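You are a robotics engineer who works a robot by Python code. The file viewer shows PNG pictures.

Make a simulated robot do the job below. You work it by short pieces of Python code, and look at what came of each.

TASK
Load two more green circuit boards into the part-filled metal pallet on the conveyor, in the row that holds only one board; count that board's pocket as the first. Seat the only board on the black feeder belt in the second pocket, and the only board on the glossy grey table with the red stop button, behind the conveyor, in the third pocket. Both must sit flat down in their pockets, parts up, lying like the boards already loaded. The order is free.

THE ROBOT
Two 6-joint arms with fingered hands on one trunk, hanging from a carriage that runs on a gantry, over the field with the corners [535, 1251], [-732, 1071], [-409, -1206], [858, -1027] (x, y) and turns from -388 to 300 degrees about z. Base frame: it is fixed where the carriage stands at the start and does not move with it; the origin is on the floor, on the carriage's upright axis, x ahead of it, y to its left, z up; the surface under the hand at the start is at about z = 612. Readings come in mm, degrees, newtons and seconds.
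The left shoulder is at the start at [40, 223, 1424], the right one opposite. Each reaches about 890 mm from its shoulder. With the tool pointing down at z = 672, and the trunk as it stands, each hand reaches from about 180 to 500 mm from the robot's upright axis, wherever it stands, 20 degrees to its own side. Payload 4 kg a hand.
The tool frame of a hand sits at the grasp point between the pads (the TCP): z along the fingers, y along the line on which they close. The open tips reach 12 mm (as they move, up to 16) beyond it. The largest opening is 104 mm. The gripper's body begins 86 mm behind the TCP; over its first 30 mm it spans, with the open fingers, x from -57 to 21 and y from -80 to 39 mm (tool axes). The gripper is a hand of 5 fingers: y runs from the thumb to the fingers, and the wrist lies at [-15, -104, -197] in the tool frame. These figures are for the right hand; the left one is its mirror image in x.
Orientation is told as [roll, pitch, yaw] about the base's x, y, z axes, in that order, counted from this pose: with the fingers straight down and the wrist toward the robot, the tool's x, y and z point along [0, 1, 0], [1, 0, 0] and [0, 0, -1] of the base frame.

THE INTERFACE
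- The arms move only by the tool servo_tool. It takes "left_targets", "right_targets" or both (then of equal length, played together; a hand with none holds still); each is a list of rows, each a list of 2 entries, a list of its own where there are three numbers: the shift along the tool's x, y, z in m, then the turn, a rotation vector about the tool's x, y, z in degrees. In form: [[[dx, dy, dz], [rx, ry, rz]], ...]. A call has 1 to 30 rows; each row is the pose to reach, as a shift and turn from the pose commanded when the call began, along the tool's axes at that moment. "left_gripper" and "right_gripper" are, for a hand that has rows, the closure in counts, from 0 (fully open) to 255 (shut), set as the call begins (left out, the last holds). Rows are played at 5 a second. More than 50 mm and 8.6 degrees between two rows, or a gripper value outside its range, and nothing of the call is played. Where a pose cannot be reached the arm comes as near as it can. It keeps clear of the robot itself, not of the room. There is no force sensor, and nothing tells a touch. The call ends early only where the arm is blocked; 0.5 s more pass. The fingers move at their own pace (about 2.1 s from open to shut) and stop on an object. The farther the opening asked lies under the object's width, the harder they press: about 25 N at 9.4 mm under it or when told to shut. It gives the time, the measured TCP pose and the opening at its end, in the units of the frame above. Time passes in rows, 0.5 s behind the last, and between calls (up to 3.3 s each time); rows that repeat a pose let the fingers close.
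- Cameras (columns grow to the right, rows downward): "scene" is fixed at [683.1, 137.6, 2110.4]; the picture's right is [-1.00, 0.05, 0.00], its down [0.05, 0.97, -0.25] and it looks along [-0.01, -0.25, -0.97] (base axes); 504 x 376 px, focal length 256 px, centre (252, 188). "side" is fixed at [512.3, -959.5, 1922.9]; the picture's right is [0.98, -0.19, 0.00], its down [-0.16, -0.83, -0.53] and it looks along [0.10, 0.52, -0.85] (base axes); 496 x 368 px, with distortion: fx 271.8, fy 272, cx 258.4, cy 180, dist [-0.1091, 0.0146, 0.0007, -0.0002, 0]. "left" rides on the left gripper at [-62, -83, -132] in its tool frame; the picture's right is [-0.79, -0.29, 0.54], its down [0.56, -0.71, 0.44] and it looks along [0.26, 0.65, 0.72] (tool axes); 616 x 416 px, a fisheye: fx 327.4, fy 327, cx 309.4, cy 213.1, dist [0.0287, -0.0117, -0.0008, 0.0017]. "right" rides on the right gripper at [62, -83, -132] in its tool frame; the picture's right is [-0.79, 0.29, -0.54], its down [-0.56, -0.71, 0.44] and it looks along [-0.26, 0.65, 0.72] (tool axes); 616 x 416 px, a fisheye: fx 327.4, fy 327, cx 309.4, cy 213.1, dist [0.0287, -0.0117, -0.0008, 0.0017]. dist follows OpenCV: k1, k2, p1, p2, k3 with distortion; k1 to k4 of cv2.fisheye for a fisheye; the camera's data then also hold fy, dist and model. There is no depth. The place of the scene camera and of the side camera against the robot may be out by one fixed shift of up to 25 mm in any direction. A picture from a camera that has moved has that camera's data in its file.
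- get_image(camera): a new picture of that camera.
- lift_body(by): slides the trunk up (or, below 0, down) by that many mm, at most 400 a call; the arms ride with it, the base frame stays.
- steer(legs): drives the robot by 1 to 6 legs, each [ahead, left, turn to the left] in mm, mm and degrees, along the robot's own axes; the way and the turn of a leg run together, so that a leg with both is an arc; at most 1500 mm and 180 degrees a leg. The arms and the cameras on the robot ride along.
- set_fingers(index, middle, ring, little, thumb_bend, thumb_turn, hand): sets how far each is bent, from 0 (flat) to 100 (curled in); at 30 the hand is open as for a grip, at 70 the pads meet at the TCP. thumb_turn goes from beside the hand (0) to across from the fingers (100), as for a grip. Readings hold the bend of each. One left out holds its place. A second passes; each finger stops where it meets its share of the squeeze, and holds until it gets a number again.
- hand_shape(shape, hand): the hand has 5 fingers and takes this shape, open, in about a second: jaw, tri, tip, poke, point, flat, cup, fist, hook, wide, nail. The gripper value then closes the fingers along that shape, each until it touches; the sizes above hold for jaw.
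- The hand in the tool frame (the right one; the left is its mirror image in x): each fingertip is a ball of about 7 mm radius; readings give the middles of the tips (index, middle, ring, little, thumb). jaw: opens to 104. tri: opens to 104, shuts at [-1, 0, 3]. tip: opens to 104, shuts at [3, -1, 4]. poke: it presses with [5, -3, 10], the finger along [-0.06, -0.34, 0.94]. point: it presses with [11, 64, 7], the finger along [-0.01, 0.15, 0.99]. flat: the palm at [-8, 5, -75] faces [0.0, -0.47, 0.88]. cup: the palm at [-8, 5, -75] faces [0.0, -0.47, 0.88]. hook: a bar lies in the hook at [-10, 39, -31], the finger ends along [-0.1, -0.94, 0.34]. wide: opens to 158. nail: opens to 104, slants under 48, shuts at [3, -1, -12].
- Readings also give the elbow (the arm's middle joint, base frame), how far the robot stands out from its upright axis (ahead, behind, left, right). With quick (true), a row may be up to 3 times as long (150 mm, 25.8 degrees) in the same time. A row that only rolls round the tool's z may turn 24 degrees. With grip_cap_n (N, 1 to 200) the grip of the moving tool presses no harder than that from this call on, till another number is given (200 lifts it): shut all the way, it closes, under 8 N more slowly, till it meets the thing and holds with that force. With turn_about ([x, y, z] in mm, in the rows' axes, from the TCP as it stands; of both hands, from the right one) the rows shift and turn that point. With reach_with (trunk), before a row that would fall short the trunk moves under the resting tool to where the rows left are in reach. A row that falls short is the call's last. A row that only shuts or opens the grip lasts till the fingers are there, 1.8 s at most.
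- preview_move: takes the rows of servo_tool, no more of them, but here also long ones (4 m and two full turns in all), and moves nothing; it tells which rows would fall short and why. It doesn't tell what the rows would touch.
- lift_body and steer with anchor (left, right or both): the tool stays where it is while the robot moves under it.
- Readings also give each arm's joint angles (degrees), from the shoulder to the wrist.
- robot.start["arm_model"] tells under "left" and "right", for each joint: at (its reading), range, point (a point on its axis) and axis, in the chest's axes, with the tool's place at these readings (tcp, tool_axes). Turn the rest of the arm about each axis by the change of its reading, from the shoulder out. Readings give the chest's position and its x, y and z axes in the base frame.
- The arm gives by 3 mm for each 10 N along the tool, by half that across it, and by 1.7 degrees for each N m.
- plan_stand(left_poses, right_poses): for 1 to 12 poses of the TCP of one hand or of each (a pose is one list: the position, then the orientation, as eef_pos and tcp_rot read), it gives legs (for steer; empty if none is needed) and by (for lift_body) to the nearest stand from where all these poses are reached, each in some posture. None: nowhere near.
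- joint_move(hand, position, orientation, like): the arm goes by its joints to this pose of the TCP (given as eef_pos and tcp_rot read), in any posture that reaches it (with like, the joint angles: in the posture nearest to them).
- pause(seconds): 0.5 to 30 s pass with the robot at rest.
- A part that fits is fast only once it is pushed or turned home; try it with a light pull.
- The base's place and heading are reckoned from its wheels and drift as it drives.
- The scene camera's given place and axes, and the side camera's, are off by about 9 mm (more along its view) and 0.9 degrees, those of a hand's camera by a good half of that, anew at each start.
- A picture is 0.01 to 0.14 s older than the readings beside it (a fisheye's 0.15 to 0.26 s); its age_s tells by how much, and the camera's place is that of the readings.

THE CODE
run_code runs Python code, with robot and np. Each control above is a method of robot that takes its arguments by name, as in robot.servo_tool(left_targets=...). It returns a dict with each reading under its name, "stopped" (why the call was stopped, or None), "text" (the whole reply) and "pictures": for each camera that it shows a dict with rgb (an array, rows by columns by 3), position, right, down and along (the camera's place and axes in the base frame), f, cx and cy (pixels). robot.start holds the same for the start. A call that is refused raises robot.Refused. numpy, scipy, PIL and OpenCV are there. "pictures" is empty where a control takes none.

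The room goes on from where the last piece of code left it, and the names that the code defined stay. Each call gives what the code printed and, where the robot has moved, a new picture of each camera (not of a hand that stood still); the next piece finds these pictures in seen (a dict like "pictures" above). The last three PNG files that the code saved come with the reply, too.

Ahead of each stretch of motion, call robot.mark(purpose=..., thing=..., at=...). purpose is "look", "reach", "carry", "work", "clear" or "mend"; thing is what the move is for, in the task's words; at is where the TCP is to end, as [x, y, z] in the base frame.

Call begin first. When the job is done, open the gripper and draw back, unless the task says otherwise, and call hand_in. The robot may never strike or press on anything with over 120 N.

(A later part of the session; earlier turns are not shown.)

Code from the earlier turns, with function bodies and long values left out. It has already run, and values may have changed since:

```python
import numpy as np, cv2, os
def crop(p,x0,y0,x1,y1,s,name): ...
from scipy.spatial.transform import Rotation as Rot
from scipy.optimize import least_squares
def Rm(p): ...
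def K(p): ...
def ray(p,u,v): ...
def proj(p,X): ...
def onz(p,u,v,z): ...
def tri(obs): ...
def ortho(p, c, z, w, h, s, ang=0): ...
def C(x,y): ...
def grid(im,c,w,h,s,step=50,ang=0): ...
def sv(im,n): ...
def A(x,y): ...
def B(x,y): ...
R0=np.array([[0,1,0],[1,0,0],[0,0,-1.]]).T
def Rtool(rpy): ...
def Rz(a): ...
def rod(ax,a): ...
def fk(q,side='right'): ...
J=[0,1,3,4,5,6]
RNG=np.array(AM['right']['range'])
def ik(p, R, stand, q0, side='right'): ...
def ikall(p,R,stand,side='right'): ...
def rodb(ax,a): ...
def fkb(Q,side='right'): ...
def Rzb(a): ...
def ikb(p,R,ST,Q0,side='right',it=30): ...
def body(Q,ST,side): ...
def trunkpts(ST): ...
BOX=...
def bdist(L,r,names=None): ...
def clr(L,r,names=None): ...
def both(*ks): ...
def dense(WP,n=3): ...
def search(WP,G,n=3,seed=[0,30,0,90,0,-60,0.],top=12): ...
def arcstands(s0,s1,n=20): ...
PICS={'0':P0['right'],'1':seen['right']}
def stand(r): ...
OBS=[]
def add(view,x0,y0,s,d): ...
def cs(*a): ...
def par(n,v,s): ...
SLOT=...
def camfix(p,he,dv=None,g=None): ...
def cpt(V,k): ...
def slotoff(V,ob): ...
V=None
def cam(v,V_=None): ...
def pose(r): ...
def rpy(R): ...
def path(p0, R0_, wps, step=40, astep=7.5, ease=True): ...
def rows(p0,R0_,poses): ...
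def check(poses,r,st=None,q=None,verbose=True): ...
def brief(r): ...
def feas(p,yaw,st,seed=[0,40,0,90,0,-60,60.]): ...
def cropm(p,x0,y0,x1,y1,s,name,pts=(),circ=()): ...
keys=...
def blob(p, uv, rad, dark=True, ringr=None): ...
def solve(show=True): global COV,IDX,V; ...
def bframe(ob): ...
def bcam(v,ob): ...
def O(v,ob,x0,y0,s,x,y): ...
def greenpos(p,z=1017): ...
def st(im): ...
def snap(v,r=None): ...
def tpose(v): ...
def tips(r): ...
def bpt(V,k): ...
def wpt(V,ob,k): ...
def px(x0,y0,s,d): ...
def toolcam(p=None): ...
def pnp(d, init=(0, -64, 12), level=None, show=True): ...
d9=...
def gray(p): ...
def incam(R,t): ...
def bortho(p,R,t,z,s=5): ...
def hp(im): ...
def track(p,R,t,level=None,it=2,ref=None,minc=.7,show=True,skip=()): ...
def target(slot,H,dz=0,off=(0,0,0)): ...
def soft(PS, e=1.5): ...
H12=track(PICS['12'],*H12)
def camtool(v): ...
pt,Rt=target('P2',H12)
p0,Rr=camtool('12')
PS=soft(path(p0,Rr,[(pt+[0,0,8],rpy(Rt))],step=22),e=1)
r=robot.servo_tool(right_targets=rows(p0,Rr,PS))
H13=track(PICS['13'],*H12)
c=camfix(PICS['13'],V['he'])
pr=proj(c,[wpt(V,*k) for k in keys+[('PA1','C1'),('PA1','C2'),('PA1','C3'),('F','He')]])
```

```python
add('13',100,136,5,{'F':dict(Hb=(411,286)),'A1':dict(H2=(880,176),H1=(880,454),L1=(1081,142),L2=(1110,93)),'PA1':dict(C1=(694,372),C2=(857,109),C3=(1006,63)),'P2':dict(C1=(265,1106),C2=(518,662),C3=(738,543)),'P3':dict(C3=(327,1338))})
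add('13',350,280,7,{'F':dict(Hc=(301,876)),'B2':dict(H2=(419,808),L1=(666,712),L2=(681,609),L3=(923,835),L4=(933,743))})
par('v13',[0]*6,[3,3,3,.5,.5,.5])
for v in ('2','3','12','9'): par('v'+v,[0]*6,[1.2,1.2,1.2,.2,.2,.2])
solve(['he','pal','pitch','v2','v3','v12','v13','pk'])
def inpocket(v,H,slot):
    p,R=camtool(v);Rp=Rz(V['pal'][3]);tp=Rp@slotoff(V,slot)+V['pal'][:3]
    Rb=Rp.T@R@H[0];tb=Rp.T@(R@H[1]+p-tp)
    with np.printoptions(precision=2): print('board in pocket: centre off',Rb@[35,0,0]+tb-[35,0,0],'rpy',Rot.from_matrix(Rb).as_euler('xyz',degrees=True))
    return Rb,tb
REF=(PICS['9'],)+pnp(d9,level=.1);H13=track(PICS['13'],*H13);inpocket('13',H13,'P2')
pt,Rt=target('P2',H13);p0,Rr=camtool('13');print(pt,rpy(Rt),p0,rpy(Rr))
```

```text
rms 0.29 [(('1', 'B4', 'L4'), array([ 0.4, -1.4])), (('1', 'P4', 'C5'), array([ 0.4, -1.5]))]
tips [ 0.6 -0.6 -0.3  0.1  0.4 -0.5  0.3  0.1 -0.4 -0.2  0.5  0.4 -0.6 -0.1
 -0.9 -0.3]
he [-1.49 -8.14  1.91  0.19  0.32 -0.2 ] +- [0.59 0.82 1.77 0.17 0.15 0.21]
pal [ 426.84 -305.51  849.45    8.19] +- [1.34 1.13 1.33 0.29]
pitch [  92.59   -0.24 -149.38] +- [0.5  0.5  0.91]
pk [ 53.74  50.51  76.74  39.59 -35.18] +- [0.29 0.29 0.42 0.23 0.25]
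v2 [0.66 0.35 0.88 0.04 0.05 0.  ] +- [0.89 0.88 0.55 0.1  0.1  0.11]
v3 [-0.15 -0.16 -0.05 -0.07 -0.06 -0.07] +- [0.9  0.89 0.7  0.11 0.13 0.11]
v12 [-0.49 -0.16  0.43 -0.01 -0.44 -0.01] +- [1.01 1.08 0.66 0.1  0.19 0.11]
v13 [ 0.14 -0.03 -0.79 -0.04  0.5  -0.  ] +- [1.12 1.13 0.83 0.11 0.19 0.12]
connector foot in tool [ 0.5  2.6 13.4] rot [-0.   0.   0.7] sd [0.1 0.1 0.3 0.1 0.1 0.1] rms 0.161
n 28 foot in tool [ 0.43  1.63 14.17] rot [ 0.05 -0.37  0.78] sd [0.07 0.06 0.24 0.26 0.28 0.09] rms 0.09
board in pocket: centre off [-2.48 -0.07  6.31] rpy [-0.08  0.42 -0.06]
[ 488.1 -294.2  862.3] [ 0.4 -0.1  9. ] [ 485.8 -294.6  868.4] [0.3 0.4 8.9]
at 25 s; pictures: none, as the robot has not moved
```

```python
def rel(p0,Rr,p,R,fr=(.7,1,1)):
    d=Rr.T@(p-p0)/1000;w=Rot.from_matrix(Rr.T@R).as_rotvec(degrees=True);return [[(d*f).tolist(),(w*f).tolist()] for f in fr]
Rt2=Rtool([rpy(Rr)[0],rpy(Rr)[1]-.2,rpy(Rt)[2]])
r=robot.servo_tool(right_targets=rel(p0,Rr,pt+[0,0,4.5],Rt2,(.9,1)));last=r;brief(r)
snap('14');print(tpose('14')[0],rpy(tpose('14')[1]))
def follow(v0,v1,w=5):
    # track the picked marks of view v0 into view v1
    o=[x for x in OBS if x[0]==v0];g0,g1=[cv2.resize(gray(PICS[v]),None,fx=3,fy=3,interpolation=cv2.INTER_CUBIC) for v in (v0,v1)]
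    p=np.array([[(x[3]+.5)*3-.5,(x[4]+.5)*3-.5] for x in o],np.float32)[:,None]
    q,s_,e=cv2.calcOpticalFlowPyrLK(g0,g1,p,None,winSize=(w*6+1,)*2,maxLevel=2);b,_,_=cv2.calcOpticalFlowPyrLK(g1,g0,q,None,winSize=(w*6+1,)*2,maxLevel=2)
    out=[]
    for x,a,bb,pp in zip(o,q[:,0],b[:,0],p[:,0]):
        if np.linalg.norm(bb-pp)<.6: out.append((v1,x[1],x[2],float((a[0]+.5)/3-.5),float((a[1]+.5)/3-.5)))
    return out
def locate(v,obs):
    X=np.array([wpt(V,o[1],o[2]) for o in obs]);uv=np.array([o[3:] for o in obs])
    f=lambda x:np.r_[(proj(camfix(PICS[v],V['he'],x),X)-uv).ravel()/.35,x/[3,3,3,.5,.5,.5]]
    r=least_squares(f,np.zeros(6),loss='soft_l1',f_scale=2);V['v'+v]=r.x
    with np.printoptions(precision=2): print('view',v,'n',len(obs),r.x,'rms',(np.sqrt((r.fun[:-6]**2).mean())*.35).round(2),[(o[1:3],e.round(1)) for o,e in zip(obs,r.fun[:-6].reshape(-1,2)*.35) if np.abs(e).max()>1])
o14=follow('13','14');locate('14',o14)
H14=track(PICS['14'],*H13);inpocket('14',H14,'P2')
cropm(PICS['14'],100,136,380,416,5,'a.png',pts=[o[3:] for o in o14])
```

```text
stopped None
clock 25.4
right_eef_pos [487.4, -293.1, 867.6]
right_tcp_rot [0.2, -0.1, 8.9]
right_width 14.6
right_fingertips [[7.2, 16.9, 4.1], [-9.9, 17.5, 3.6], [-26.3, -3.6, -65.7], [-43.1, -7.9, -70.7], [0.2, -12.3, 2.7]]
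right_bend [62.0, 63.0, 100.0, 100.0, 66.0, 100.0]
right_joint angles [15.4, -4.5, 0.0, 54.4, -44.4, -67.3, 94.0]
chest position [120.6, -759.5, 1483.6]
["right joints allow a turn about the tool's z of: [50.0, -160.0]"]
[ 488.5 -293.   868.3] [0.2 0.1 8.9]
view 14 n 14 [-0.39  0.24 -1.71 -0.   -0.18 -0.13] rms 0.27 []
n 28 foot in tool [ 0.42  1.63 14.16] rot [ 0.04 -0.38  0.78] sd [0.07 0.06 0.24 0.26 0.28 0.09] rms 0.09
board in pocket: centre off [0.47 1.24 4.55] rpy [-0.22 -0.03 -0.16]
at 25 s; pictures: scene, side, a.png
```

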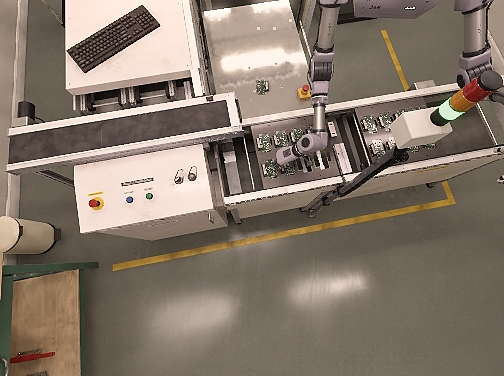

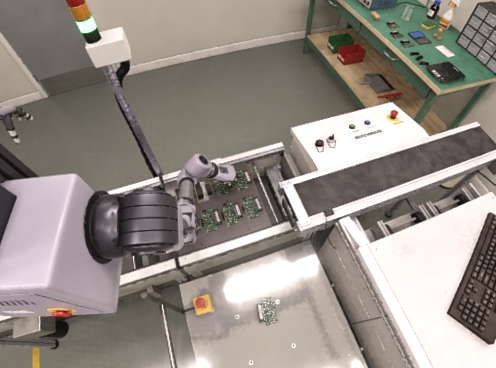

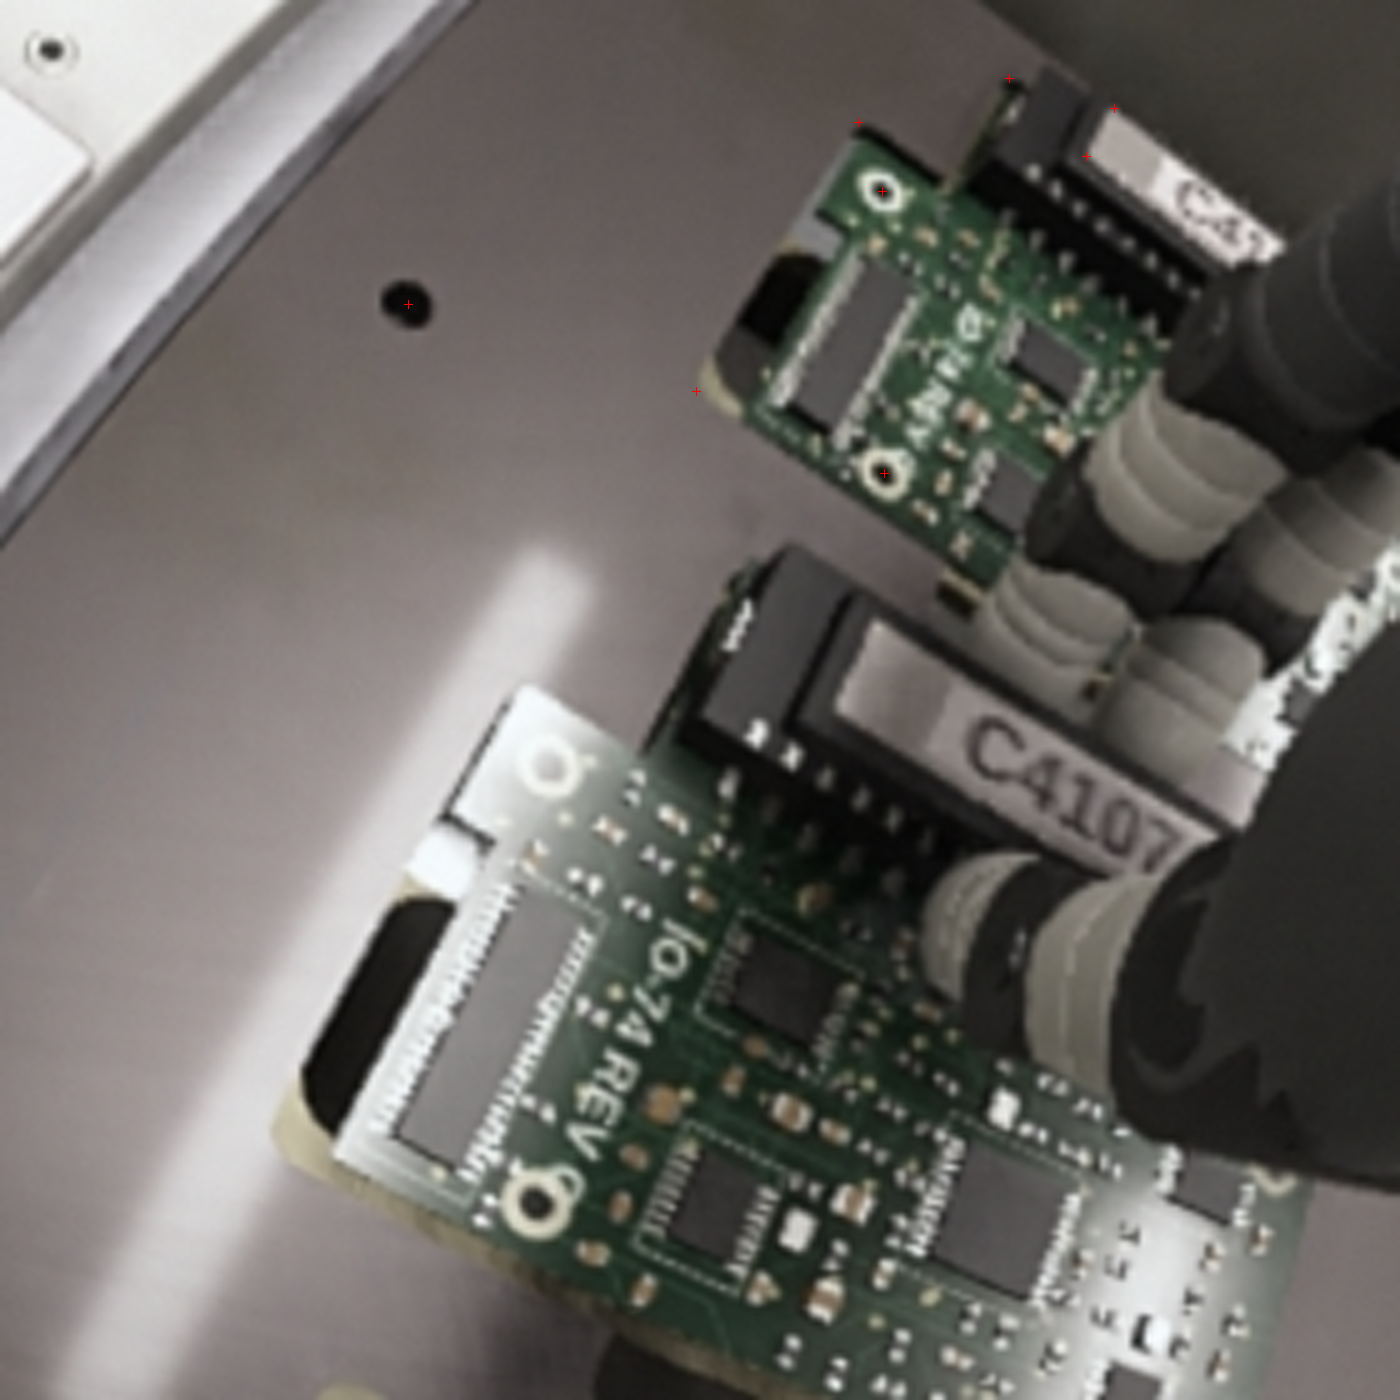

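```python
pt,Rt=target('P2',H14);p0,Rr=camtool('14');d=Rr.T@(pt-p0);print(d)
rw=[[[d[0]/1000,d[1]/1000,z/1000],[0,0,0]] for z in (.5,2,4.2,d[2]+.5)]
r=robot.servo_tool(right_targets=rw);last=r;brief(r)
snap('15');print(tpose('15')[0],rpy(tpose('15')[1]))
o15=follow('13','15');locate('15',o15)
H15=track(PICS['15'],*H14);inpocket('15',H15,'P2')
cropm(PICS['15'],100,136,380,416,5,'a.png',pts=[o[3:] for o in o15])
```

```text
[-1.2 -0.5  4.6]
stopped None
clock 26.4
right_eef_pos [488.0, -295.1, 862.9]
right_tcp_rot [0.2, -0.2, 8.9]
right_width 14.6
right_fingertips [[7.2, 16.9, 4.1], [-9.9, 17.5, 3.6], [-26.3, -3.6, -65.7], [-43.1, -7.9, -70.7], [0.2, -12.3, 2.7]]
right_bend [62.0, 63.0, 100.0, 100.0, 66.0, 100.0]
right_joint angles [15.5, -4.3, 0.0, 53.5, -44.6, -66.6, 94.6]
chest position [120.6, -759.5, 1483.6]
["right joints allow a turn about the tool's z of: [40.0, -160.0]"]
[ 490.  -294.2  864.2] [ 0.3 -0.1  9. ]
view 15 n 14 [-0.59  1.02 -1.68 -0.12 -0.08 -0.17] rms 0.31 []
n 29 foot in tool [ 0.44  1.63 14.16] rot [ 0.04 -0.3   0.76] sd [0.07 0.05 0.23 0.26 0.27 0.08] rms 0.09
board in pocket: centre off [1.38 0.31 0.36] rpy [-0.16 -0.08 -0.15]
at 26 s; pictures: scene, right, side, a.png
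```

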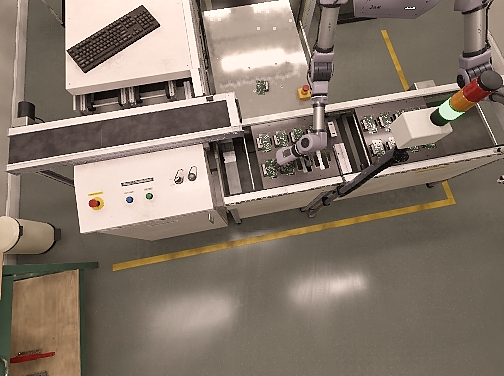

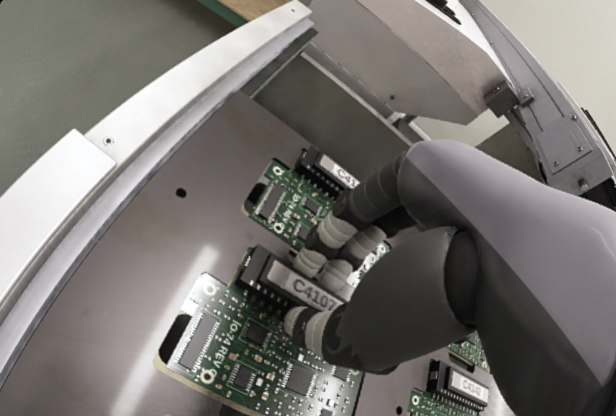

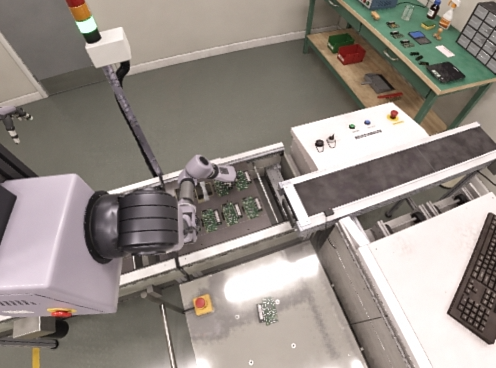

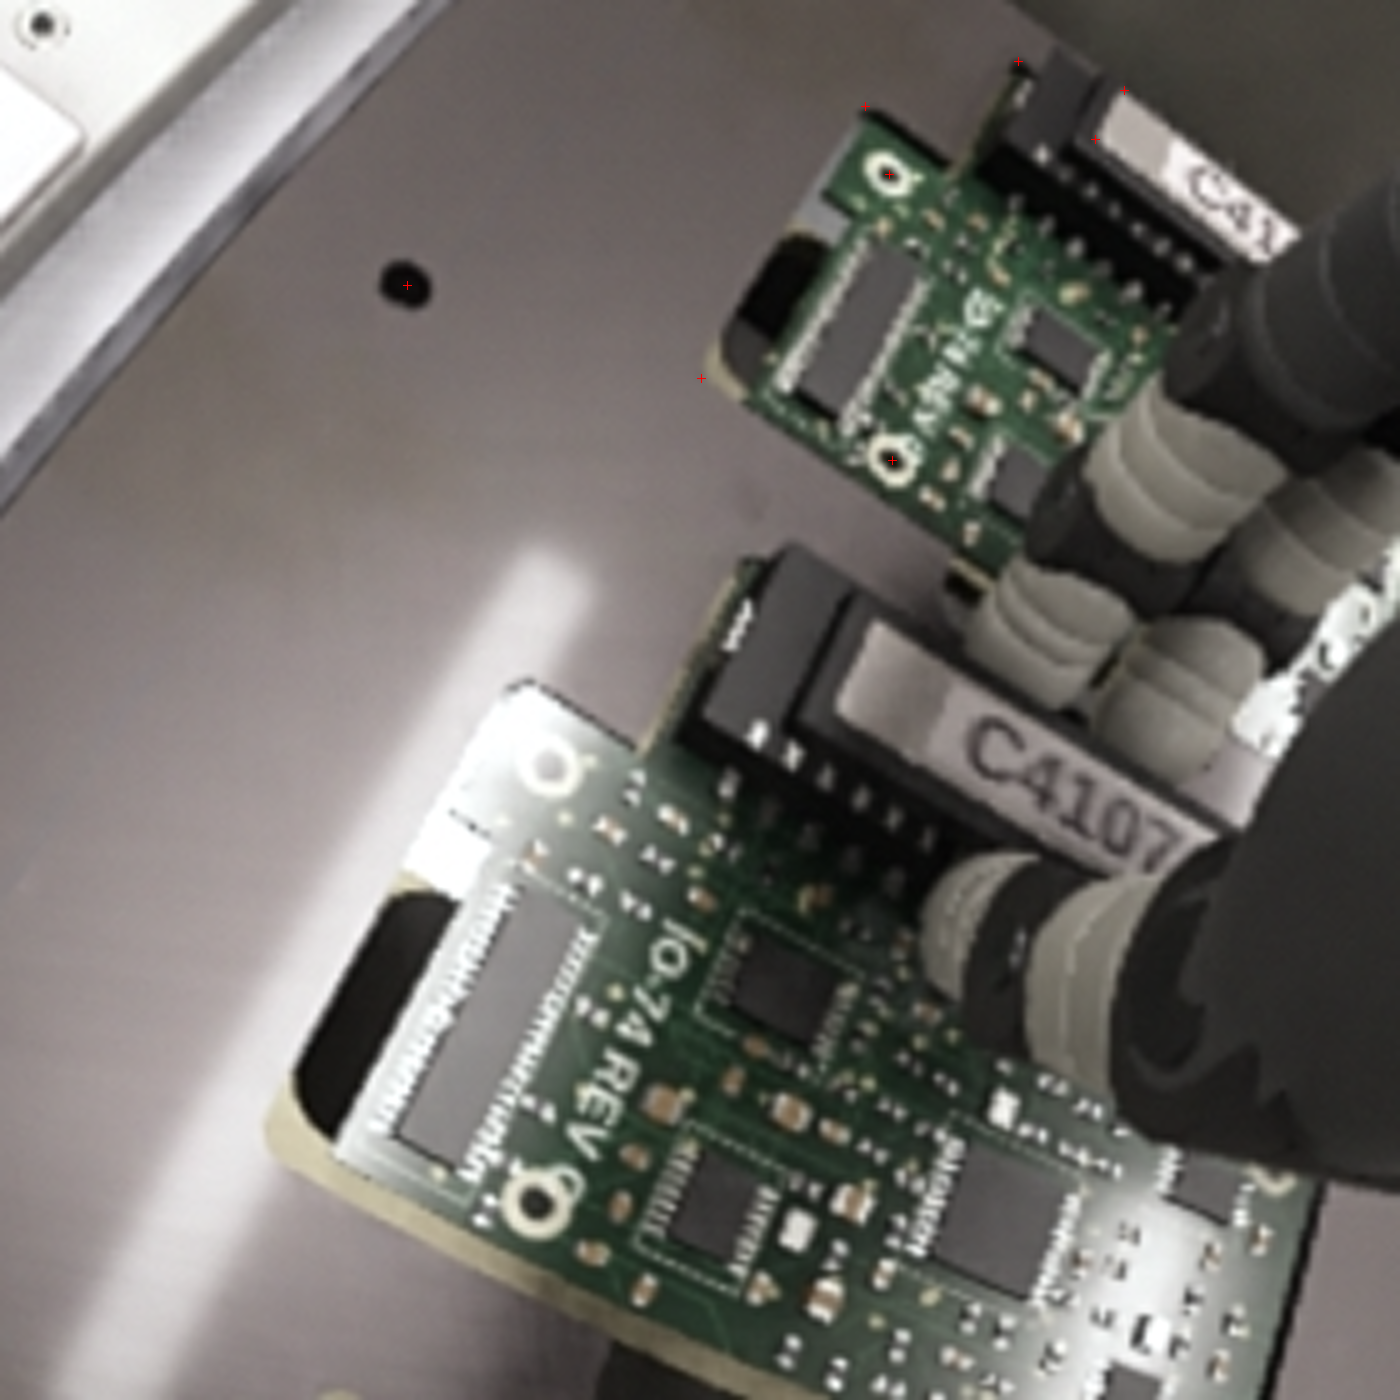

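```python
r=robot.servo_tool(right_targets=[[[0,-.0008,.0007],[0,0,0]]])
robot.mark(purpose='clear',thing='belt board in the second pocket',at=[485,-300,920])
r=robot.servo_tool(right_targets=[[[0,0,z/1000],[0,0,0]] for z in (0,0,-3,-15,-36,-52,-56)],right_gripper=188);last=r;brief(r)
snap('16');print(tpose('16')[0],rpy(tpose('16')[1]))
c=camfix(PICS['16'],V['he']);V['A2']=np.zeros(3)
pr=proj(c,[wpt(V,*k) for k in keys+[('A2',k) for k in ('H1','H2','H3','H4','L1','L2','L3','L4')]])
cropm(PICS['16'],110,176,390,416,5,'a.png',pts=pr)
```

```text
stopped None
clock 29.3
right_eef_pos [487.1, -294.1, 916.8]
right_tcp_rot [0.3, -0.2, 8.9]
right_width 27.2
right_fingertips [[7.4, 21.0, 4.1], [-10.3, 21.1, 3.8], [-26.1, -6.4, -55.6], [-42.0, -10.4, -61.6], [0.3, -21.6, 3.5]]
right_bend [59.0, 59.0, 95.0, 96.0, 59.0, 100.0]
right_joint angles [13.1, -5.3, 0.0, 67.4, -42.8, -75.1, 86.4]
chest position [120.7, -759.5, 1483.6]
["right joints allow a turn about the tool's z of: [80.0, -190.0]"]
[ 487.6 -293.5  917.4] [0.3 0.1 9. ]
at 29 s; pictures: scene, right, side, a.png
```

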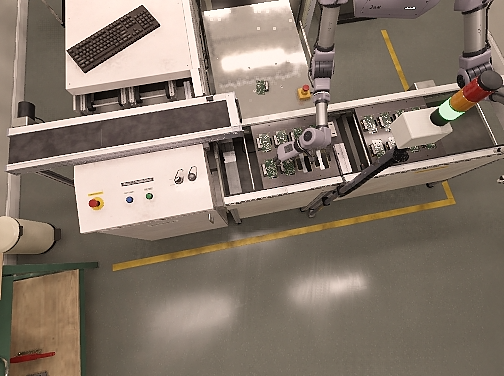

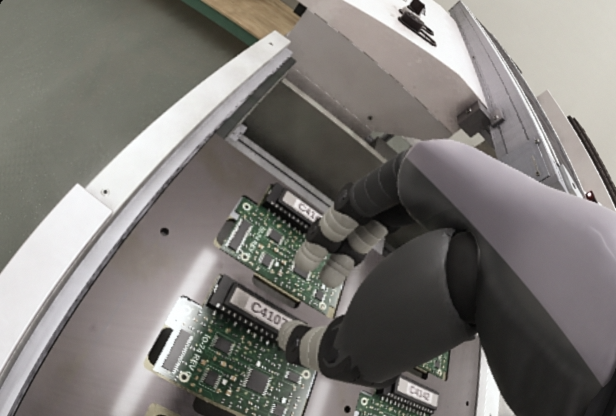

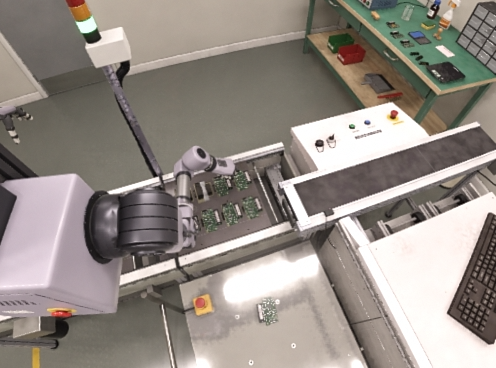

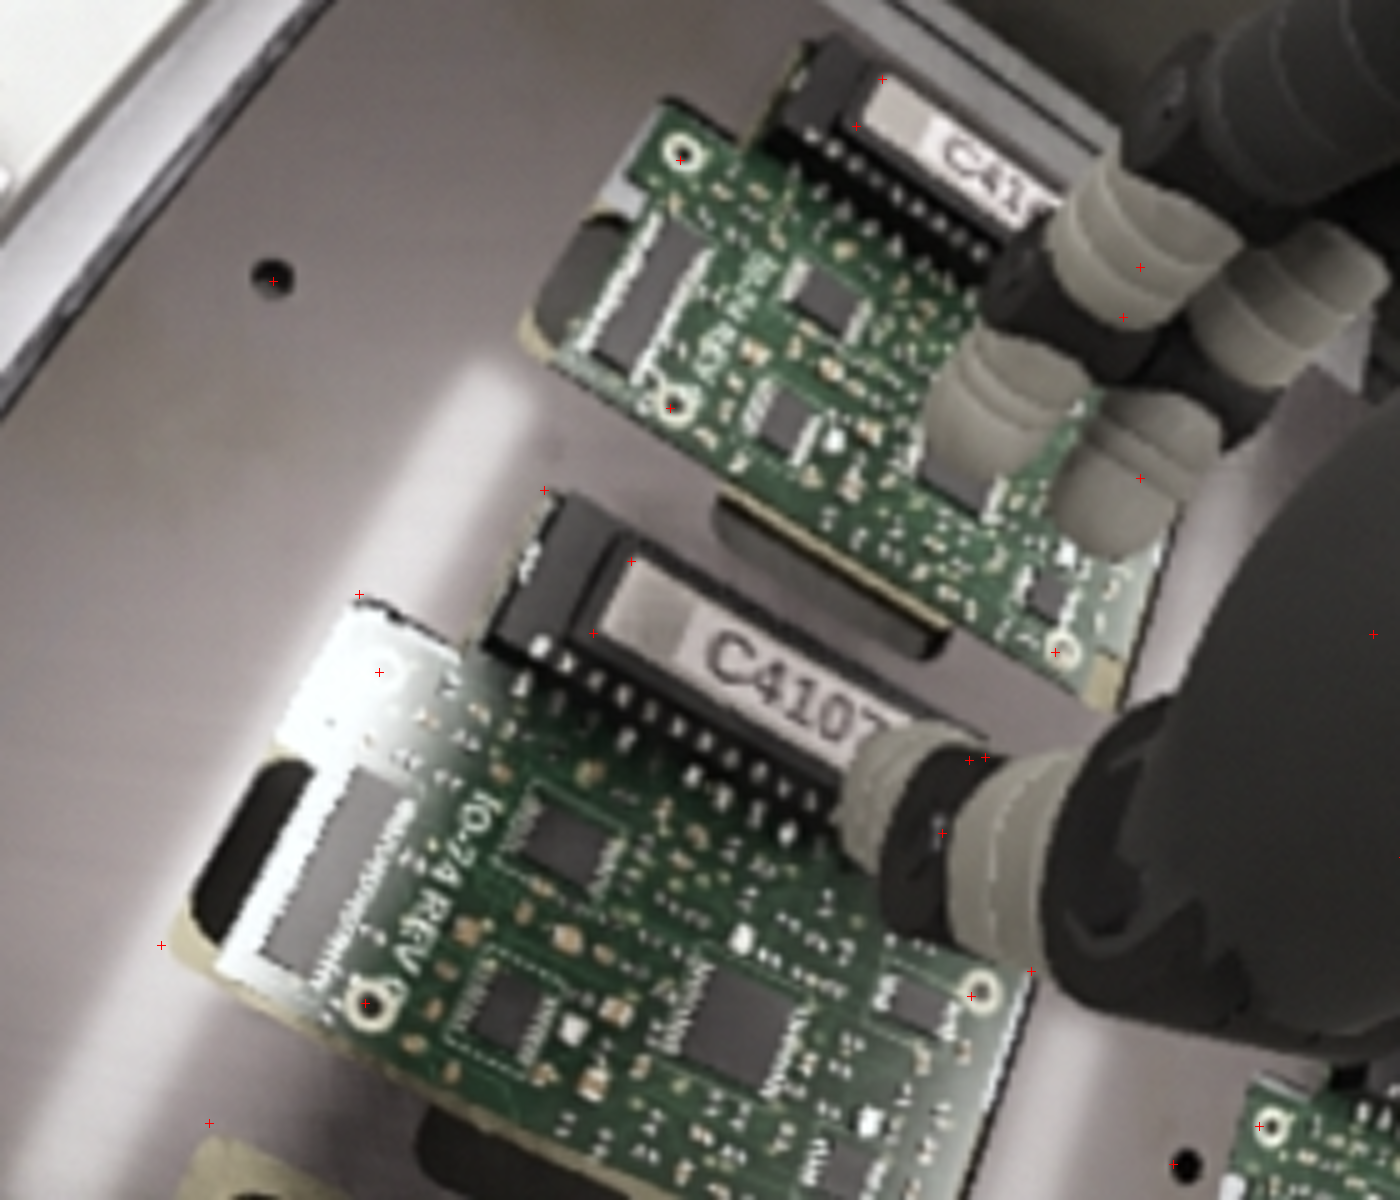

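```python
o16=follow('12','16');o16=[o for o in o16 if o[1] not in('P2',)]
for ob,k,(x,y) in (('F','Hc',(1186,1166)),('A1','H3',(1061,651))): o16.append(('16',ob,k,110+(x+.5)/5-.5,176+(y+.5)/5-.5))
locate('16',o16)
def slotintool(v,slot):
    p,R=camtool(v);Rp=Rz(V['pal'][3]);tp=Rp@slotoff(V,slot)+V['pal'][:3];return R.T@Rp,R.T@(tp-p)
H16=track(PICS['16'],*slotintool('16','P2'),minc=.6);inpocket('16',H16,'P2')
H16=track(PICS['16'],*slotintool('16','A1'),minc=.6);inpocket('16',H16,'A1')
# table board from the fixed cameras, minus their offset
s7=robot.get_image(camera='scene')['pictures']['scene'];d7_=robot.get_image(camera='side')['pictures']['side']
sv(np.hstack([grid(ortho(p,(570,-850),754,160,160,4),(570,-850),160,160,4,20) for p in (s7,d7_)]),'a.png')
for b in ('B1','B2','B3','B4','A1'):
    R,t=bframe(b);print(b,R@[25,0,-1]+t)
```

```text
view 16 n 15 [-0.74 -0.24 -3.22  0.07 -0.34 -0.06] rms 0.33 [(('PA1', 'C2'), array([ 1.1, -0. ]))]
n 27 foot in tool [-0.2   2.07 67.54] rot [1.15 0.4  0.55] sd [0.1  0.07 0.44 0.52 0.49 0.14] rms 0.3
board in pocket: centre off [ 0.32  0.11 -0.58] rpy [0.71 0.89 0.21]
n 27 foot in tool [-1.75 95.27 67.49] rot [-0.26 -0.87  0.75] sd [0.19 0.38 0.68 0.4  0.41 0.19] rms 0.25
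board in pocket: centre off [ 0.89 -0.08 -0.76] rpy [-0.55 -0.53  0.  ]
B1 [ 564.3 -436.9  848.4]
B2 [ 472.7 -449.9  848.4]
B3 [ 380.9 -462.9  848.4]
B4 [ 289.3 -476.1  848.4]
A1 [ 543.2 -288.7  848.4]
at 29 s; pictures: a.png
```

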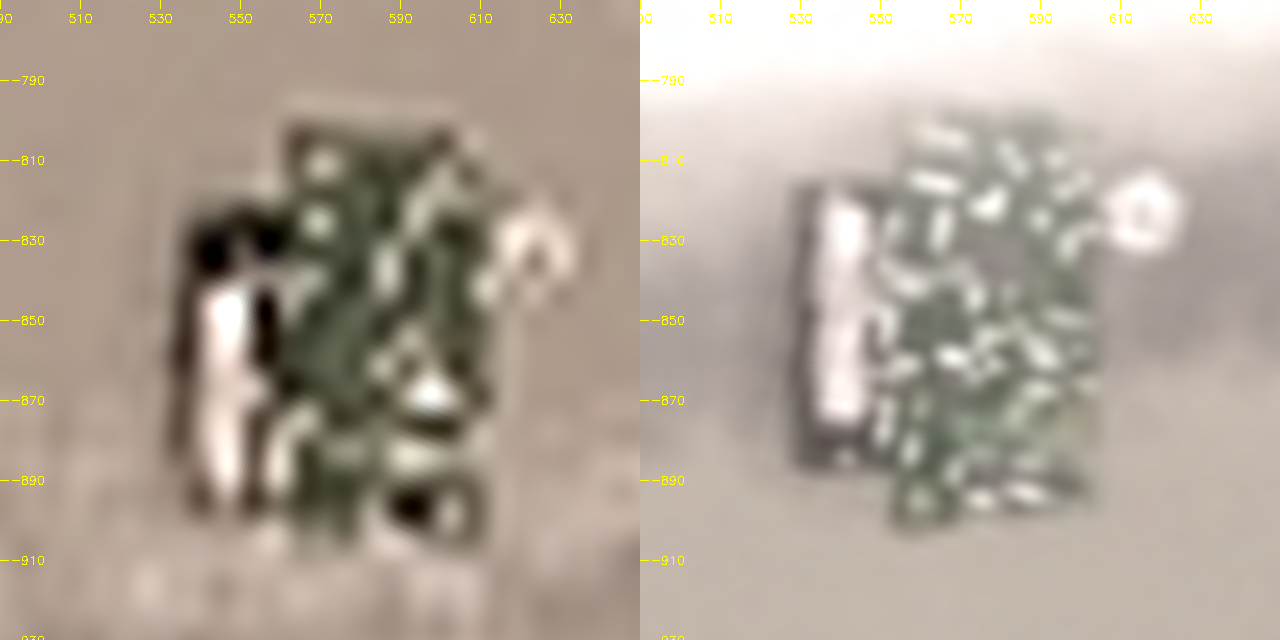

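```python
rng=np.random.default_rng(0)
P3=np.array([396,-307.5,862]);TG=np.array([522,-854,761.])
def evalpaths(STs,VIA,nper=5):
    # VIA: n,k,4 (x,y,z,yaw) full way from the third pocket to the table board
    n=len(STs);Q=np.tile([15,-10,0,55,-50,-65,95.],(n,1));M=np.full(n,99.);CL=np.full(n,999.);S5=np.full(n,99.);DQ=np.zeros(n);LEN=np.zeros(n);ok=np.ones(n,bool);first=True
    for k in range(VIA.shape[1]-1):
        for s in (np.arange(0 if k==0 else 1,nper+1)/nper):
            X=VIA[:,k]*(1-s)+VIA[:,k+1]*s;i=np.where(ok)[0]
            if len(i)==0: return ok,M,CL,S5,DQ,LEN,Q
            q,e=ikb(X[i,:3],Rzb(X[i,3])@R0,STs[i],Q[i],it=24 if first else 13)
            if not first: dq=np.abs(q-Q[i]).max(1);DQ[i]=np.maximum(DQ[i],dq);LEN[i]+=dq
            Q[i]=q;first=False
            L,rr=body(q,STs[i],'right');CL[i]=np.minimum(CL[i],clr(L,rr,[b for b in BOX if b not in('railF',)]))
            M[i]=np.minimum(M[i],np.minimum(q[:,J]-RNG[J,0],RNG[J,1]-q[:,J]).min(1));S5[i]=np.minimum(S5[i],np.abs(q[:,5]));ok[i]=e<1.5
    return ok,M,CL,S5,DQ,LEN,Q
def mkvia(n):
    v=np.zeros((n,6,4));v[:,0]=[*P3,9];v[:,1]=[*P3[:2],915,9]
    v[:,2]=np.c_[rng.uniform(380,620,n),rng.uniform(-600,-400,n),rng.uniform(905,960,n),rng.uniform(20,130,n)]
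    v[:,3]=np.c_[rng.uniform(440,620,n),rng.uniform(-790,-715,n),rng.uniform(905,930,n),rng.uniform(90,179,n)]
    v[:,4]=[*TG[:2],820,179];v[:,5]=[*TG,179];return v
s=stand(last);n=1500
STs=np.tile(s,(n,1));STs[:,3]=rng.choice([1440,1484,1520],n);VIA=mkvia(n)
ok,M,CL,S5,DQ,LEN,Q=evalpaths(STs,VIA);print(ok.sum())
for i in np.argsort(-np.where(ok,np.minimum(np.minimum(M,S5/2),CL/2),-99))[:6]: print(ok[i],STs[i],VIA[i,2],VIA[i,3],M[i].round(),CL[i].round(),S5[i].round(),DQ[i].round(),LEN[i].round(),Q[i].round())
n=5000
STs=np.c_[rng.uniform(-120,130,n),rng.uniform(-860,-640,n),rng.uniform(60,92,n),rng.choice([1440,1484],n)];VIA=mkvia(n)
ok,M,CL,S5,DQ,LEN,Q=evalpaths(STs,VIA);print(ok.sum())
for i in np.argsort(-np.where(ok,np.minimum(np.minimum(M,S5/2),CL/2),-99))[:14]: print(ok[i],STs[i],VIA[i,2],VIA[i,3],M[i].round(),CL[i].round(),S5[i].round(),DQ[i].round(),LEN[i].round(),Q[i].round())
```

```text
350
True [ 120.7 -759.5   85.  1520. ] [ 482.3 -568.7  958.9   82. ] [ 519.5 -720.4  909.   169.1] 8.0 53.0 22.0 34.0 280.0 [ -33.   29.    0.   57.   87.  -60. -150.]
True [ 120.7 -759.5   85.  1520. ] [ 534.3 -515.3  941.5  106.4] [ 580.4 -733.5  905.1  156.2] 8.0 37.0 24.0 27.0 289.0 [ -33.   29.    0.   57.   87.  -60. -150.]
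True [ 120.7 -759.5   85.  1520. ] [ 492.7 -476.5  909.8   76.8] [ 570.7 -723.9  918.1  159.9] 8.0 33.0 24.0 34.0 282.0 [ -33.   29.    0.   57.   87.  -60. -150.]
True [ 120.7 -759.5   85.  1520. ] [ 464.9 -485.6  939.6  100.7] [ 571.1 -726.2  911.8  157.8] 8.0 46.0 27.0 28.0 285.0 [ -33.   29.    0.   57.   87.  -60. -150.]
True [ 120.7 -759.5   85.  1520. ] [ 482.1 -587.6  920.4   73.5] [ 540.2 -740.5  906.1  176.8] 8.0 40.0 19.0 39.0 277.0 [ -33.   29.    0.   57.   87.  -60. -150.]
True [ 120.7 -759.5   85.  1520. ] [ 543.7 -455.   914.1   53.2] [ 496.6 -724.5  916.9  162.3] 8.0 35.0 24.0 35.0 277.0 [ -33.   29.    0.   57.   87.  -60. -150.]
543
True [  21.1 -826.9   82.9 1484. ] [ 526.9 -487.7  947.7  112.7] [ 572.7 -743.1  922.3  158.4] 17.0 43.0 42.0 29.0 291.0 [ -20.   38.    0.   49.   88.  -71. -149.]
True [  68.6 -849.    87.  1484. ] [ 389.8 -400.3  918.6   31.8] [ 500.2 -737.9  911.1  178.7] 15.0 34.0 36.0 44.0 277.0 [ -31.   36.    0.   64.   89.  -64. -140.]
True [ -29.7 -836.5   78.6 1440. ] [ 381.2 -483.4  907.1  105.5] [ 603.4 -750.1  923.2  133.8] 18.0 34.0 30.0 33.0 311.0 [ -16.   43.    0.   51.   86.  -79. -147.]
True [ -24.7 -844.8   81.8 1440. ] [ 483.1 -422.4  934.    58.7] [ 619.9 -762.   924.7  160. ] 20.0 38.0 30.0 59.0 291.0 [ -21.   45.    0.   54.   91.  -75. -146.]
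True [   0.9 -809.9   78.6 1484. ] [ 515.7 -470.5  934.4   50.7] [ 557.6 -775.6  918.7  173.7] 16.0 49.0 29.0 53.0 296.0 [ -11.   37.    0.   38.   82.  -76. -156.]
True [ -42.2 -786.8   73.6 1440. ] [ 432.6 -418.4  947.1   43.1] [ 595.9 -766.3  920.9  161.2] 15.0 57.0 29.0 56.0 289.0 [ -10.   43.    0.   44.   81.  -82. -154.]
True [  10.7 -806.8   81.6 1484. ] [ 382.2 -504.1  923.5   84.5] [ 462.7 -746.6  913.8  168.8] 14.0 40.0 33.0 28.0 283.0 [ -18.   38.    0.   44.   87.  -73. -154.]
True [ -16.5 -786.9   78.6 1440. ] [ 525.4 -402.7  909.9   84.5] [ 544.2 -748.1  915.7  178.7] 17.0 29.0 47.0 29.0 271.0 [ -25.   45.    0.   56.   92.  -74. -149.]
True [ -11.7 -792.5   76.1 1440. ] [ 477.5 -585.1  923.   116.5] [ 591.  -732.1  909.1  138.5] 14.0 43.0 27.0 32.0 287.0 [ -22.   44.    0.   58.   87.  -76. -146.]
True [ -19.3 -827.6   74.7 1440. ] [ 464.1 -416.2  940.2   75.5] [ 542.  -732.   928.5  164.5] 14.0 54.0 54.0 26.0 272.0 [ -14.   42.    0.   55.   81.  -80. -144.]
True [ -52.7 -806.8   70.6 1440. ] [ 540.5 -420.5  912.3   52. ] [ 603.  -753.1  908.   164.7] 13.0 31.0 53.0 33.0 282.0 [   3.   39.    0.   34.   71.  -86. -157.]
True [  46.1 -835.    81.1 1484. ] [ 503.7 -429.3  923.2  112.6] [ 454.5 -718.6  911.9  149. ] 13.0 37.0 39.0 28.0 284.0 [ -23.   36.    0.   58.   84.  -70. -143.]
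True [  -5.4 -817.3   78.4 1484. ] [ 509.3 -526.5  905.9   89. ] [ 538.1 -726.7  907.5  143.5] 14.0 26.0 36.0 24.0 294.0 [  -7.   37.    0.   33.   80.  -77. -158.]
True [ -35.2 -749.1   71.9 1440. ] [ 559.5 -582.5  928.3  115. ] [ 567.  -775.6  915.9  163.8] 13.0 45.0 42.0 42.0 287.0 [ -13.   43.    0.   45.   82.  -81. -155.]
at 29 s; pictures: none, as the robot has not moved
```

```python
res_=[]
for cz in (1484,1520):
    n=1500;STs=np.tile(s,(n,1));STs[:,3]=cz;VIA=mkvia(n)
    ok,M,CL,S5,DQ,LEN,Q=evalpaths(STs,VIA);print(cz,ok.sum())
    for i in np.argsort(-np.where(ok&(M>6)&(CL>30),S5-DQ/2,-99))[:6]: print(ok[i],VIA[i,2],VIA[i,3],M[i].round(),CL[i].round(),S5[i].round(),DQ[i].round(),LEN[i].round(),Q[i].round())
p0,Rr=tpose('16')
PS=path(p0,Rr,[([495,-460,930],80),([555,-725,915],155),([545,-848,830],179)],step=42,astep=7.8)
q=check(PS,last);print(len(PS))
print(robot.preview_move(right_targets=rows(p0,Rr,PS))['text'])
check(path(*PS[-1],[(TG,179)],step=20),last,q=q)
print(robot.preview_move(right_targets=rows(p0,Rr,path(p0,Rr,[([396,-307,915],9),(P3,9)])))['text'])
```

```text
1484 109
True [ 463.6 -415.1  923.1   75.7] [ 461.1 -721.3  909.7  177.8] 7.0 35.0 39.0 24.0 257.0 [ -42.   33.    0.   72.   88.  -57. -142.]
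True [ 465.5 -570.3  913.   106.3] [ 465.3 -728.3  906.5  174.9] 6.0 32.0 31.0 23.0 260.0 [ -42.   33.    0.   72.   88.  -57. -142.]
True [ 449.9 -491.7  927.8  100.8] [ 613.8 -734.3  912.5  160. ] 2.0 36.0 15.0 47.0 327.0 [ -42.   33.    0.   72.   88.  -57. -142.]
False [ 463.  -534.2  936.    58. ] [ 475.5 -746.   914.8  109.7] 0.0 52.0 10.0 14.0 112.0 [-66.  27.   0. 117.   6. -10.   8.]
False [ 459.  -404.5  945.2   39.8] [ 523.2 -765.2  924.8   93.7] 0.0 57.0 13.0 74.0 173.0 [-66.  43.   0. 105. -77. -13. 121.]
True [ 484.9 -417.3  952.8   83.9] [ 460.3 -716.5  906.2  158.9] 4.0 45.0 31.0 23.0 262.0 [ -42.   33.    0.   72.   88.  -57. -142.]
1520 801
True [ 478.1 -460.8  918.1  120.7] [ 483.8 -726.9  926.3  177.8] 8.0 41.0 45.0 30.0 274.0 [ -33.   29.    0.   57.   87.  -60. -150.]
True [ 409.7 -555.8  956.5  122. ] [ 460.6 -723.3  916.9  175.7] 8.0 62.0 45.0 31.0 275.0 [ -33.   29.    0.   57.   87.  -60. -150.]
True [ 388.7 -408.7  948.5  108.4] [ 582.5 -742.5  913.8  177.1] 8.0 30.0 43.0 29.0 296.0 [ -33.   29.    0.   57.   87.  -60. -150.]
True [ 502.1 -450.1  945.6   96.4] [ 451.7 -722.   912.   172.4] 8.0 46.0 39.0 22.0 278.0 [ -33.   29.    0.   57.   87.  -60. -150.]
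True [ 383.4 -471.9  924.8  111.9] [ 523.8 -717.   915.1  169.6] 8.0 41.0 43.0 30.0 283.0 [ -33.   29.    0.   57.   87.  -60. -150.]
True [ 440.4 -445.8  939.6  119.4] [ 553.8 -764.4  905.5  176.4] 8.0 42.0 43.0 31.0 282.0 [ -33.   29.    0.   57.   87.  -60. -150.]
[ 488. -302.  919.] [ 0.  0. 14.] [ 10.  -5.  72. -42. -73.  81.] err 0.0 arm 154 hand 106
[ 488. -317.  921.] [ 0.  0. 21.] [  6.  -4.  78. -40. -70.  73.] err 0.0 arm 160 hand 119
[ 488. -332.  924.] [ 0.  0. 29.] [  1.  -3.  84. -36. -67.  65.] err 0.0 arm 158 hand 133
[ 489. -349.  925.] [ 0.  0. 37.] [ -3.  -2.  90. -32. -64.  56.] err 0.0 arm 159 hand 137
[ 490. -367.  927.] [ 0.  0. 44.] [ -7.  -0.  95. -27. -61.  48.] err 0.0 arm 165 hand 129
[ 491. -385.  928.] [ 0.  0. 52.] [-12.   2. 100. -21. -58.  40.] err 0.0 arm 173 hand 121
[ 492. -405.  929.] [ 0.  0. 60.] [-16.   5. 104. -14. -56.  33.] err 0.0 arm 165 hand 113
[ 493. -425.  930.] [ 0.  0. 67.] [-20.   8. 108.  -7. -53.  26.] err 0.0 arm 155 hand 99
[ 494. -446.  930.] [ 0.  0. 75.] [-24.  13. 111.   0. -51.  19.] err 0.0 arm 145 hand 86
[ 496. -467.  930.] [ 0.  0. 83.] [-29.  17. 114.   8. -47.  13.] err 0.0 arm 133 hand 74
[ 499. -490.  930.] [ 0.  0. 90.] [-33.  23. 115.  15. -43.   7.] err 0.0 arm 120 hand 63
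[ 505. -513.  929.] [ 0.  0. 98.] [-38.  30. 117.  23. -39.   0.] err 0.0 arm 106 hand 54
[ 513. -538.  929.] [  0.   0. 106.] [-43.  37. 117.  32. -33.  -6.] err 0.0 arm 90 hand 49
[ 521. -564.  927.] [  0.   0. 113.] [-48.  44. 117.  41. -27. -15.] err 0.0 arm 75 hand 47
[ 530. -591.  926.] [  0.   0. 121.] [-54.  52. 116.  53. -20. -27.] err 0.0 arm 61 hand 46
[ 538. -619.  924.] [  0.   0. 129.] [-59.  60. 116.  70. -15. -43.] err 0.0 arm 52 hand 49
[ 545. -648.  922.] [  0.   0. 136.] [-63.  71. 114. 104. -11. -76.] err 0.0 arm 48 hand 56
[ 551. -678.  920.] [  0.   0. 144.] [ -65.   75.  108.  134.  -16. -109.] err 0.0 arm 51 hand 57
[ 555. -710.  917.] [  0.   0. 152.] [ -66.   75.  106.  139.  -21. -121.] err 6.4 arm 55 hand 62
[ 555. -744.  910.] [  0.   0. 159.] [ -66.   73.  104.  133.  -25. -125.] err 20.1 arm 59 hand 70
[ 553. -779.  888.] [  0.   0. 166.] [ -65.   63.  102.  117.  -34. -123.] err 0.0 arm 78 hand 100
[ 550. -811.  862.] [  0.   0. 172.] [ -60.   54.   96.  106.  -43. -127.] err 0.0 arm 92 hand 122
[ 547. -835.  841.] [  0.   0. 177.] [ -57.   48.   92.  100.  -48. -132.] err 0.0 arm 106 hand 141
[ 545. -848.  830.] [  0.   0. 179.] [ -56.   46.   89.   98.  -51. -134.] err 0.0 arm 113 hand 145
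24
right hand would fall short: row 19, 20 (row 19: joint 1 at its end (1 is at the shoulder); short by 12.0 mm and 3.0 degrees; another posture of the arm reaches the last pose; with reach_with the robot looks for a place from which the rows are in reach)
right fingertips at the last pose, as now bent (base frame): [[524.0, -857.0, 826.0], [524.0, -840.0, 826.0], [552.0, -824.0, 885.0], [555.0, -808.0, 892.0], [567.0, -850.0, 827.0]]
[ 541. -849.  819.] [  0.   0. 179.] [ -53.   43.   87.   95.  -52. -135.] err 0.0 arm 117 hand 139
[ 535. -851.  801.] [  0.   0. 179.] [ -50.   40.   83.   93.  -54. -137.] err 0.0 arm 120 hand 130
[ 529. -852.  783.] [  0.   0. 179.] [ -46.   36.   78.   90.  -56. -139.] err 0.0 arm 124 hand 123
[ 524. -853.  768.] [  0.   0. 179.] [ -44.   34.   74.   89.  -57. -141.] err 0.0 arm 126 hand 118
[ 522. -854.  761.] [  0.   0. 179.] [ -42.   33.   72.   88.  -57. -142.] err 0.0 arm 128 hand 116
right hand would fall short: row 2, 3, 4, 5 (row 2: the arm would meet the robot's body; short by 11.0 mm and 0.0 degrees; another posture of the arm reaches the last pose; with reach_with the robot looks for a place from which the rows are in reach)
right fingertips at the last pose, as now bent (base frame): [[415.0, -299.0, 859.0], [418.0, -316.0, 859.0], [392.0, -336.0, 917.0], [392.0, -353.0, 924.0], [374.0, -313.0, 859.0]]
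at 29 s; pictures: scene, side
```

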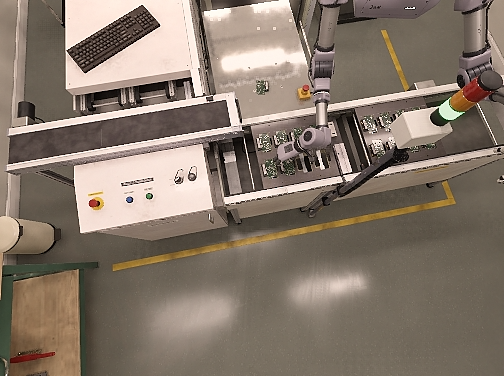

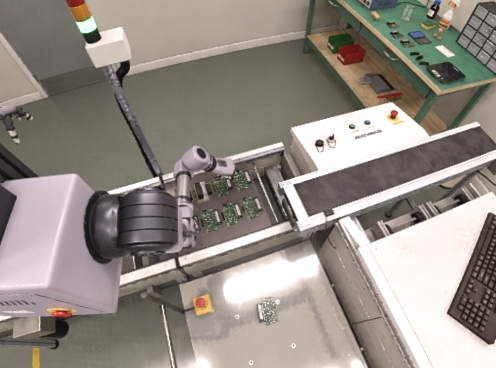

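```python
n=7000
STs=np.c_[rng.uniform(-60,50,n),rng.uniform(-870,-750,n),rng.uniform(76,92,n),np.full(n,1484)]
q,e=ikb(P3.astype(float),Rtool([0,0,9]),STs,np.tile([15,-10,0,55,-50,-65,95.],(n,1)))
k=(e<1)&(q[:,1]>-4.5)&(q[:,3]>28);STs=STs[k];qq=q[k];n=len(STs);print(n);VIA=mkvia(n)
ok,M,CL,S5,DQ,LEN,Q=evalpaths(STs,VIA);print(ok.sum())
for i in np.argsort(-np.where(ok&(M>10)&(CL>30),S5-DQ,-99))[:12]: print(ok[i],STs[i],VIA[i,2],VIA[i,3],M[i].round(),CL[i].round(),S5[i].round(),DQ[i].round(),LEN[i].round(),Q[i].round(),qq[i,[1,3]].round())
```

```text
3412
270
True [   0.6 -821.    84.2 1484. ] [ 418.2 -451.5  949.3  126.3] [ 526.9 -722.   925.6  158.9] 15.0 56.0 42.0 28.0 293.0 [ -16.   38.    0.   37.   89.  -73. -157.] [-2. 33.]
True [  10.7 -835.7   85.9 1484. ] [ 431.8 -448.3  951.2  110.1] [ 520.  -732.8  921.2  164.2] 15.0 55.0 37.0 24.0 290.0 [ -20.   38.    0.   44.   91.  -71. -153.] [-2. 29.]
True [  -2.4 -822.1   84.5 1484. ] [ 406.  -454.6  931.1  103.7] [ 560.7 -755.9  923.8  166.8] 14.0 48.0 37.0 31.0 305.0 [ -14.   38.    0.   35.   89.  -73. -158.] [-2. 33.]
True [  11.7 -816.5   89.7 1484. ] [ 405.2 -444.9  937.9  129.1] [ 603.6 -757.6  906.9  160.4] 14.0 38.0 34.0 29.0 306.0 [ -24.   39.    0.   41.   98.  -69. -158.] [ 1. 45.]
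True [   8.2 -809.9   83.9 1484. ] [ 499.2 -522.9  941.   123.8] [ 605.1 -773.2  925.2  157.6] 17.0 48.0 37.0 35.0 310.0 [ -19.   38.    0.   42.   90.  -72. -155.] [-3. 38.]
True [  11.4 -845.3   89.9 1484. ] [ 402.4 -481.5  949.3  119.4] [ 606.7 -725.3  905.   156.9] 18.0 32.0 30.0 31.0 295.0 [ -23.   39.    0.   43.   96.  -69. -154.] [ 1. 33.]
True [  -3.6 -822.8   86.  1484. ] [ 435.8 -513.9  938.5  122.6] [ 589.3 -783.   921.4  154.5] 12.0 55.0 28.0 31.0 325.0 [ -14.   39.    0.   33.   91.  -73. -160.] [-0. 35.]
True [  28.5 -841.2   87.9 1484. ] [ 554.1 -521.4  956.8  126.9] [ 579.8 -751.2  916.5  163.5] 16.0 36.0 39.0 43.0 302.0 [ -26.   38.    0.   51.   94.  -67. -149.] [-2. 31.]
True [  -4.2 -810.9   81.7 1484. ] [ 474.6 -553.6  937.4  113.9] [ 587.6 -747.5  915.1  137. ] 13.0 53.0 26.0 30.0 315.0 [ -11.   38.    0.   34.   85.  -75. -159.] [-4. 32.]
True [  -3.5 -813.    82.6 1484. ] [ 394.9 -416.3  958.2   89.3] [ 602.5 -748.1  910.4  156.3] 13.0 50.0 33.0 39.0 305.0 [ -12.   38.    0.   34.   87.  -74. -159.] [-3. 33.]
True [  25.6 -779.6   85.4 1484. ] [ 491.5 -522.9  920.9  118.7] [ 581.5 -756.6  923.3  176.7] 10.0 35.0 28.0 35.0 298.0 [ -27.   38.    0.   47.   95.  -68. -156.] [-4. 51.]
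True [  15.1 -821.4   83.1 1484. ] [ 517.4 -451.9  944.9   99.8] [ 567.3 -720.   929.8  135.7] 12.0 59.0 25.0 32.0 321.0 [ -20.   38.    0.   46.   88.  -71. -151.] [-4. 31.]
at 29 s; pictures: none, as the robot has not moved
```

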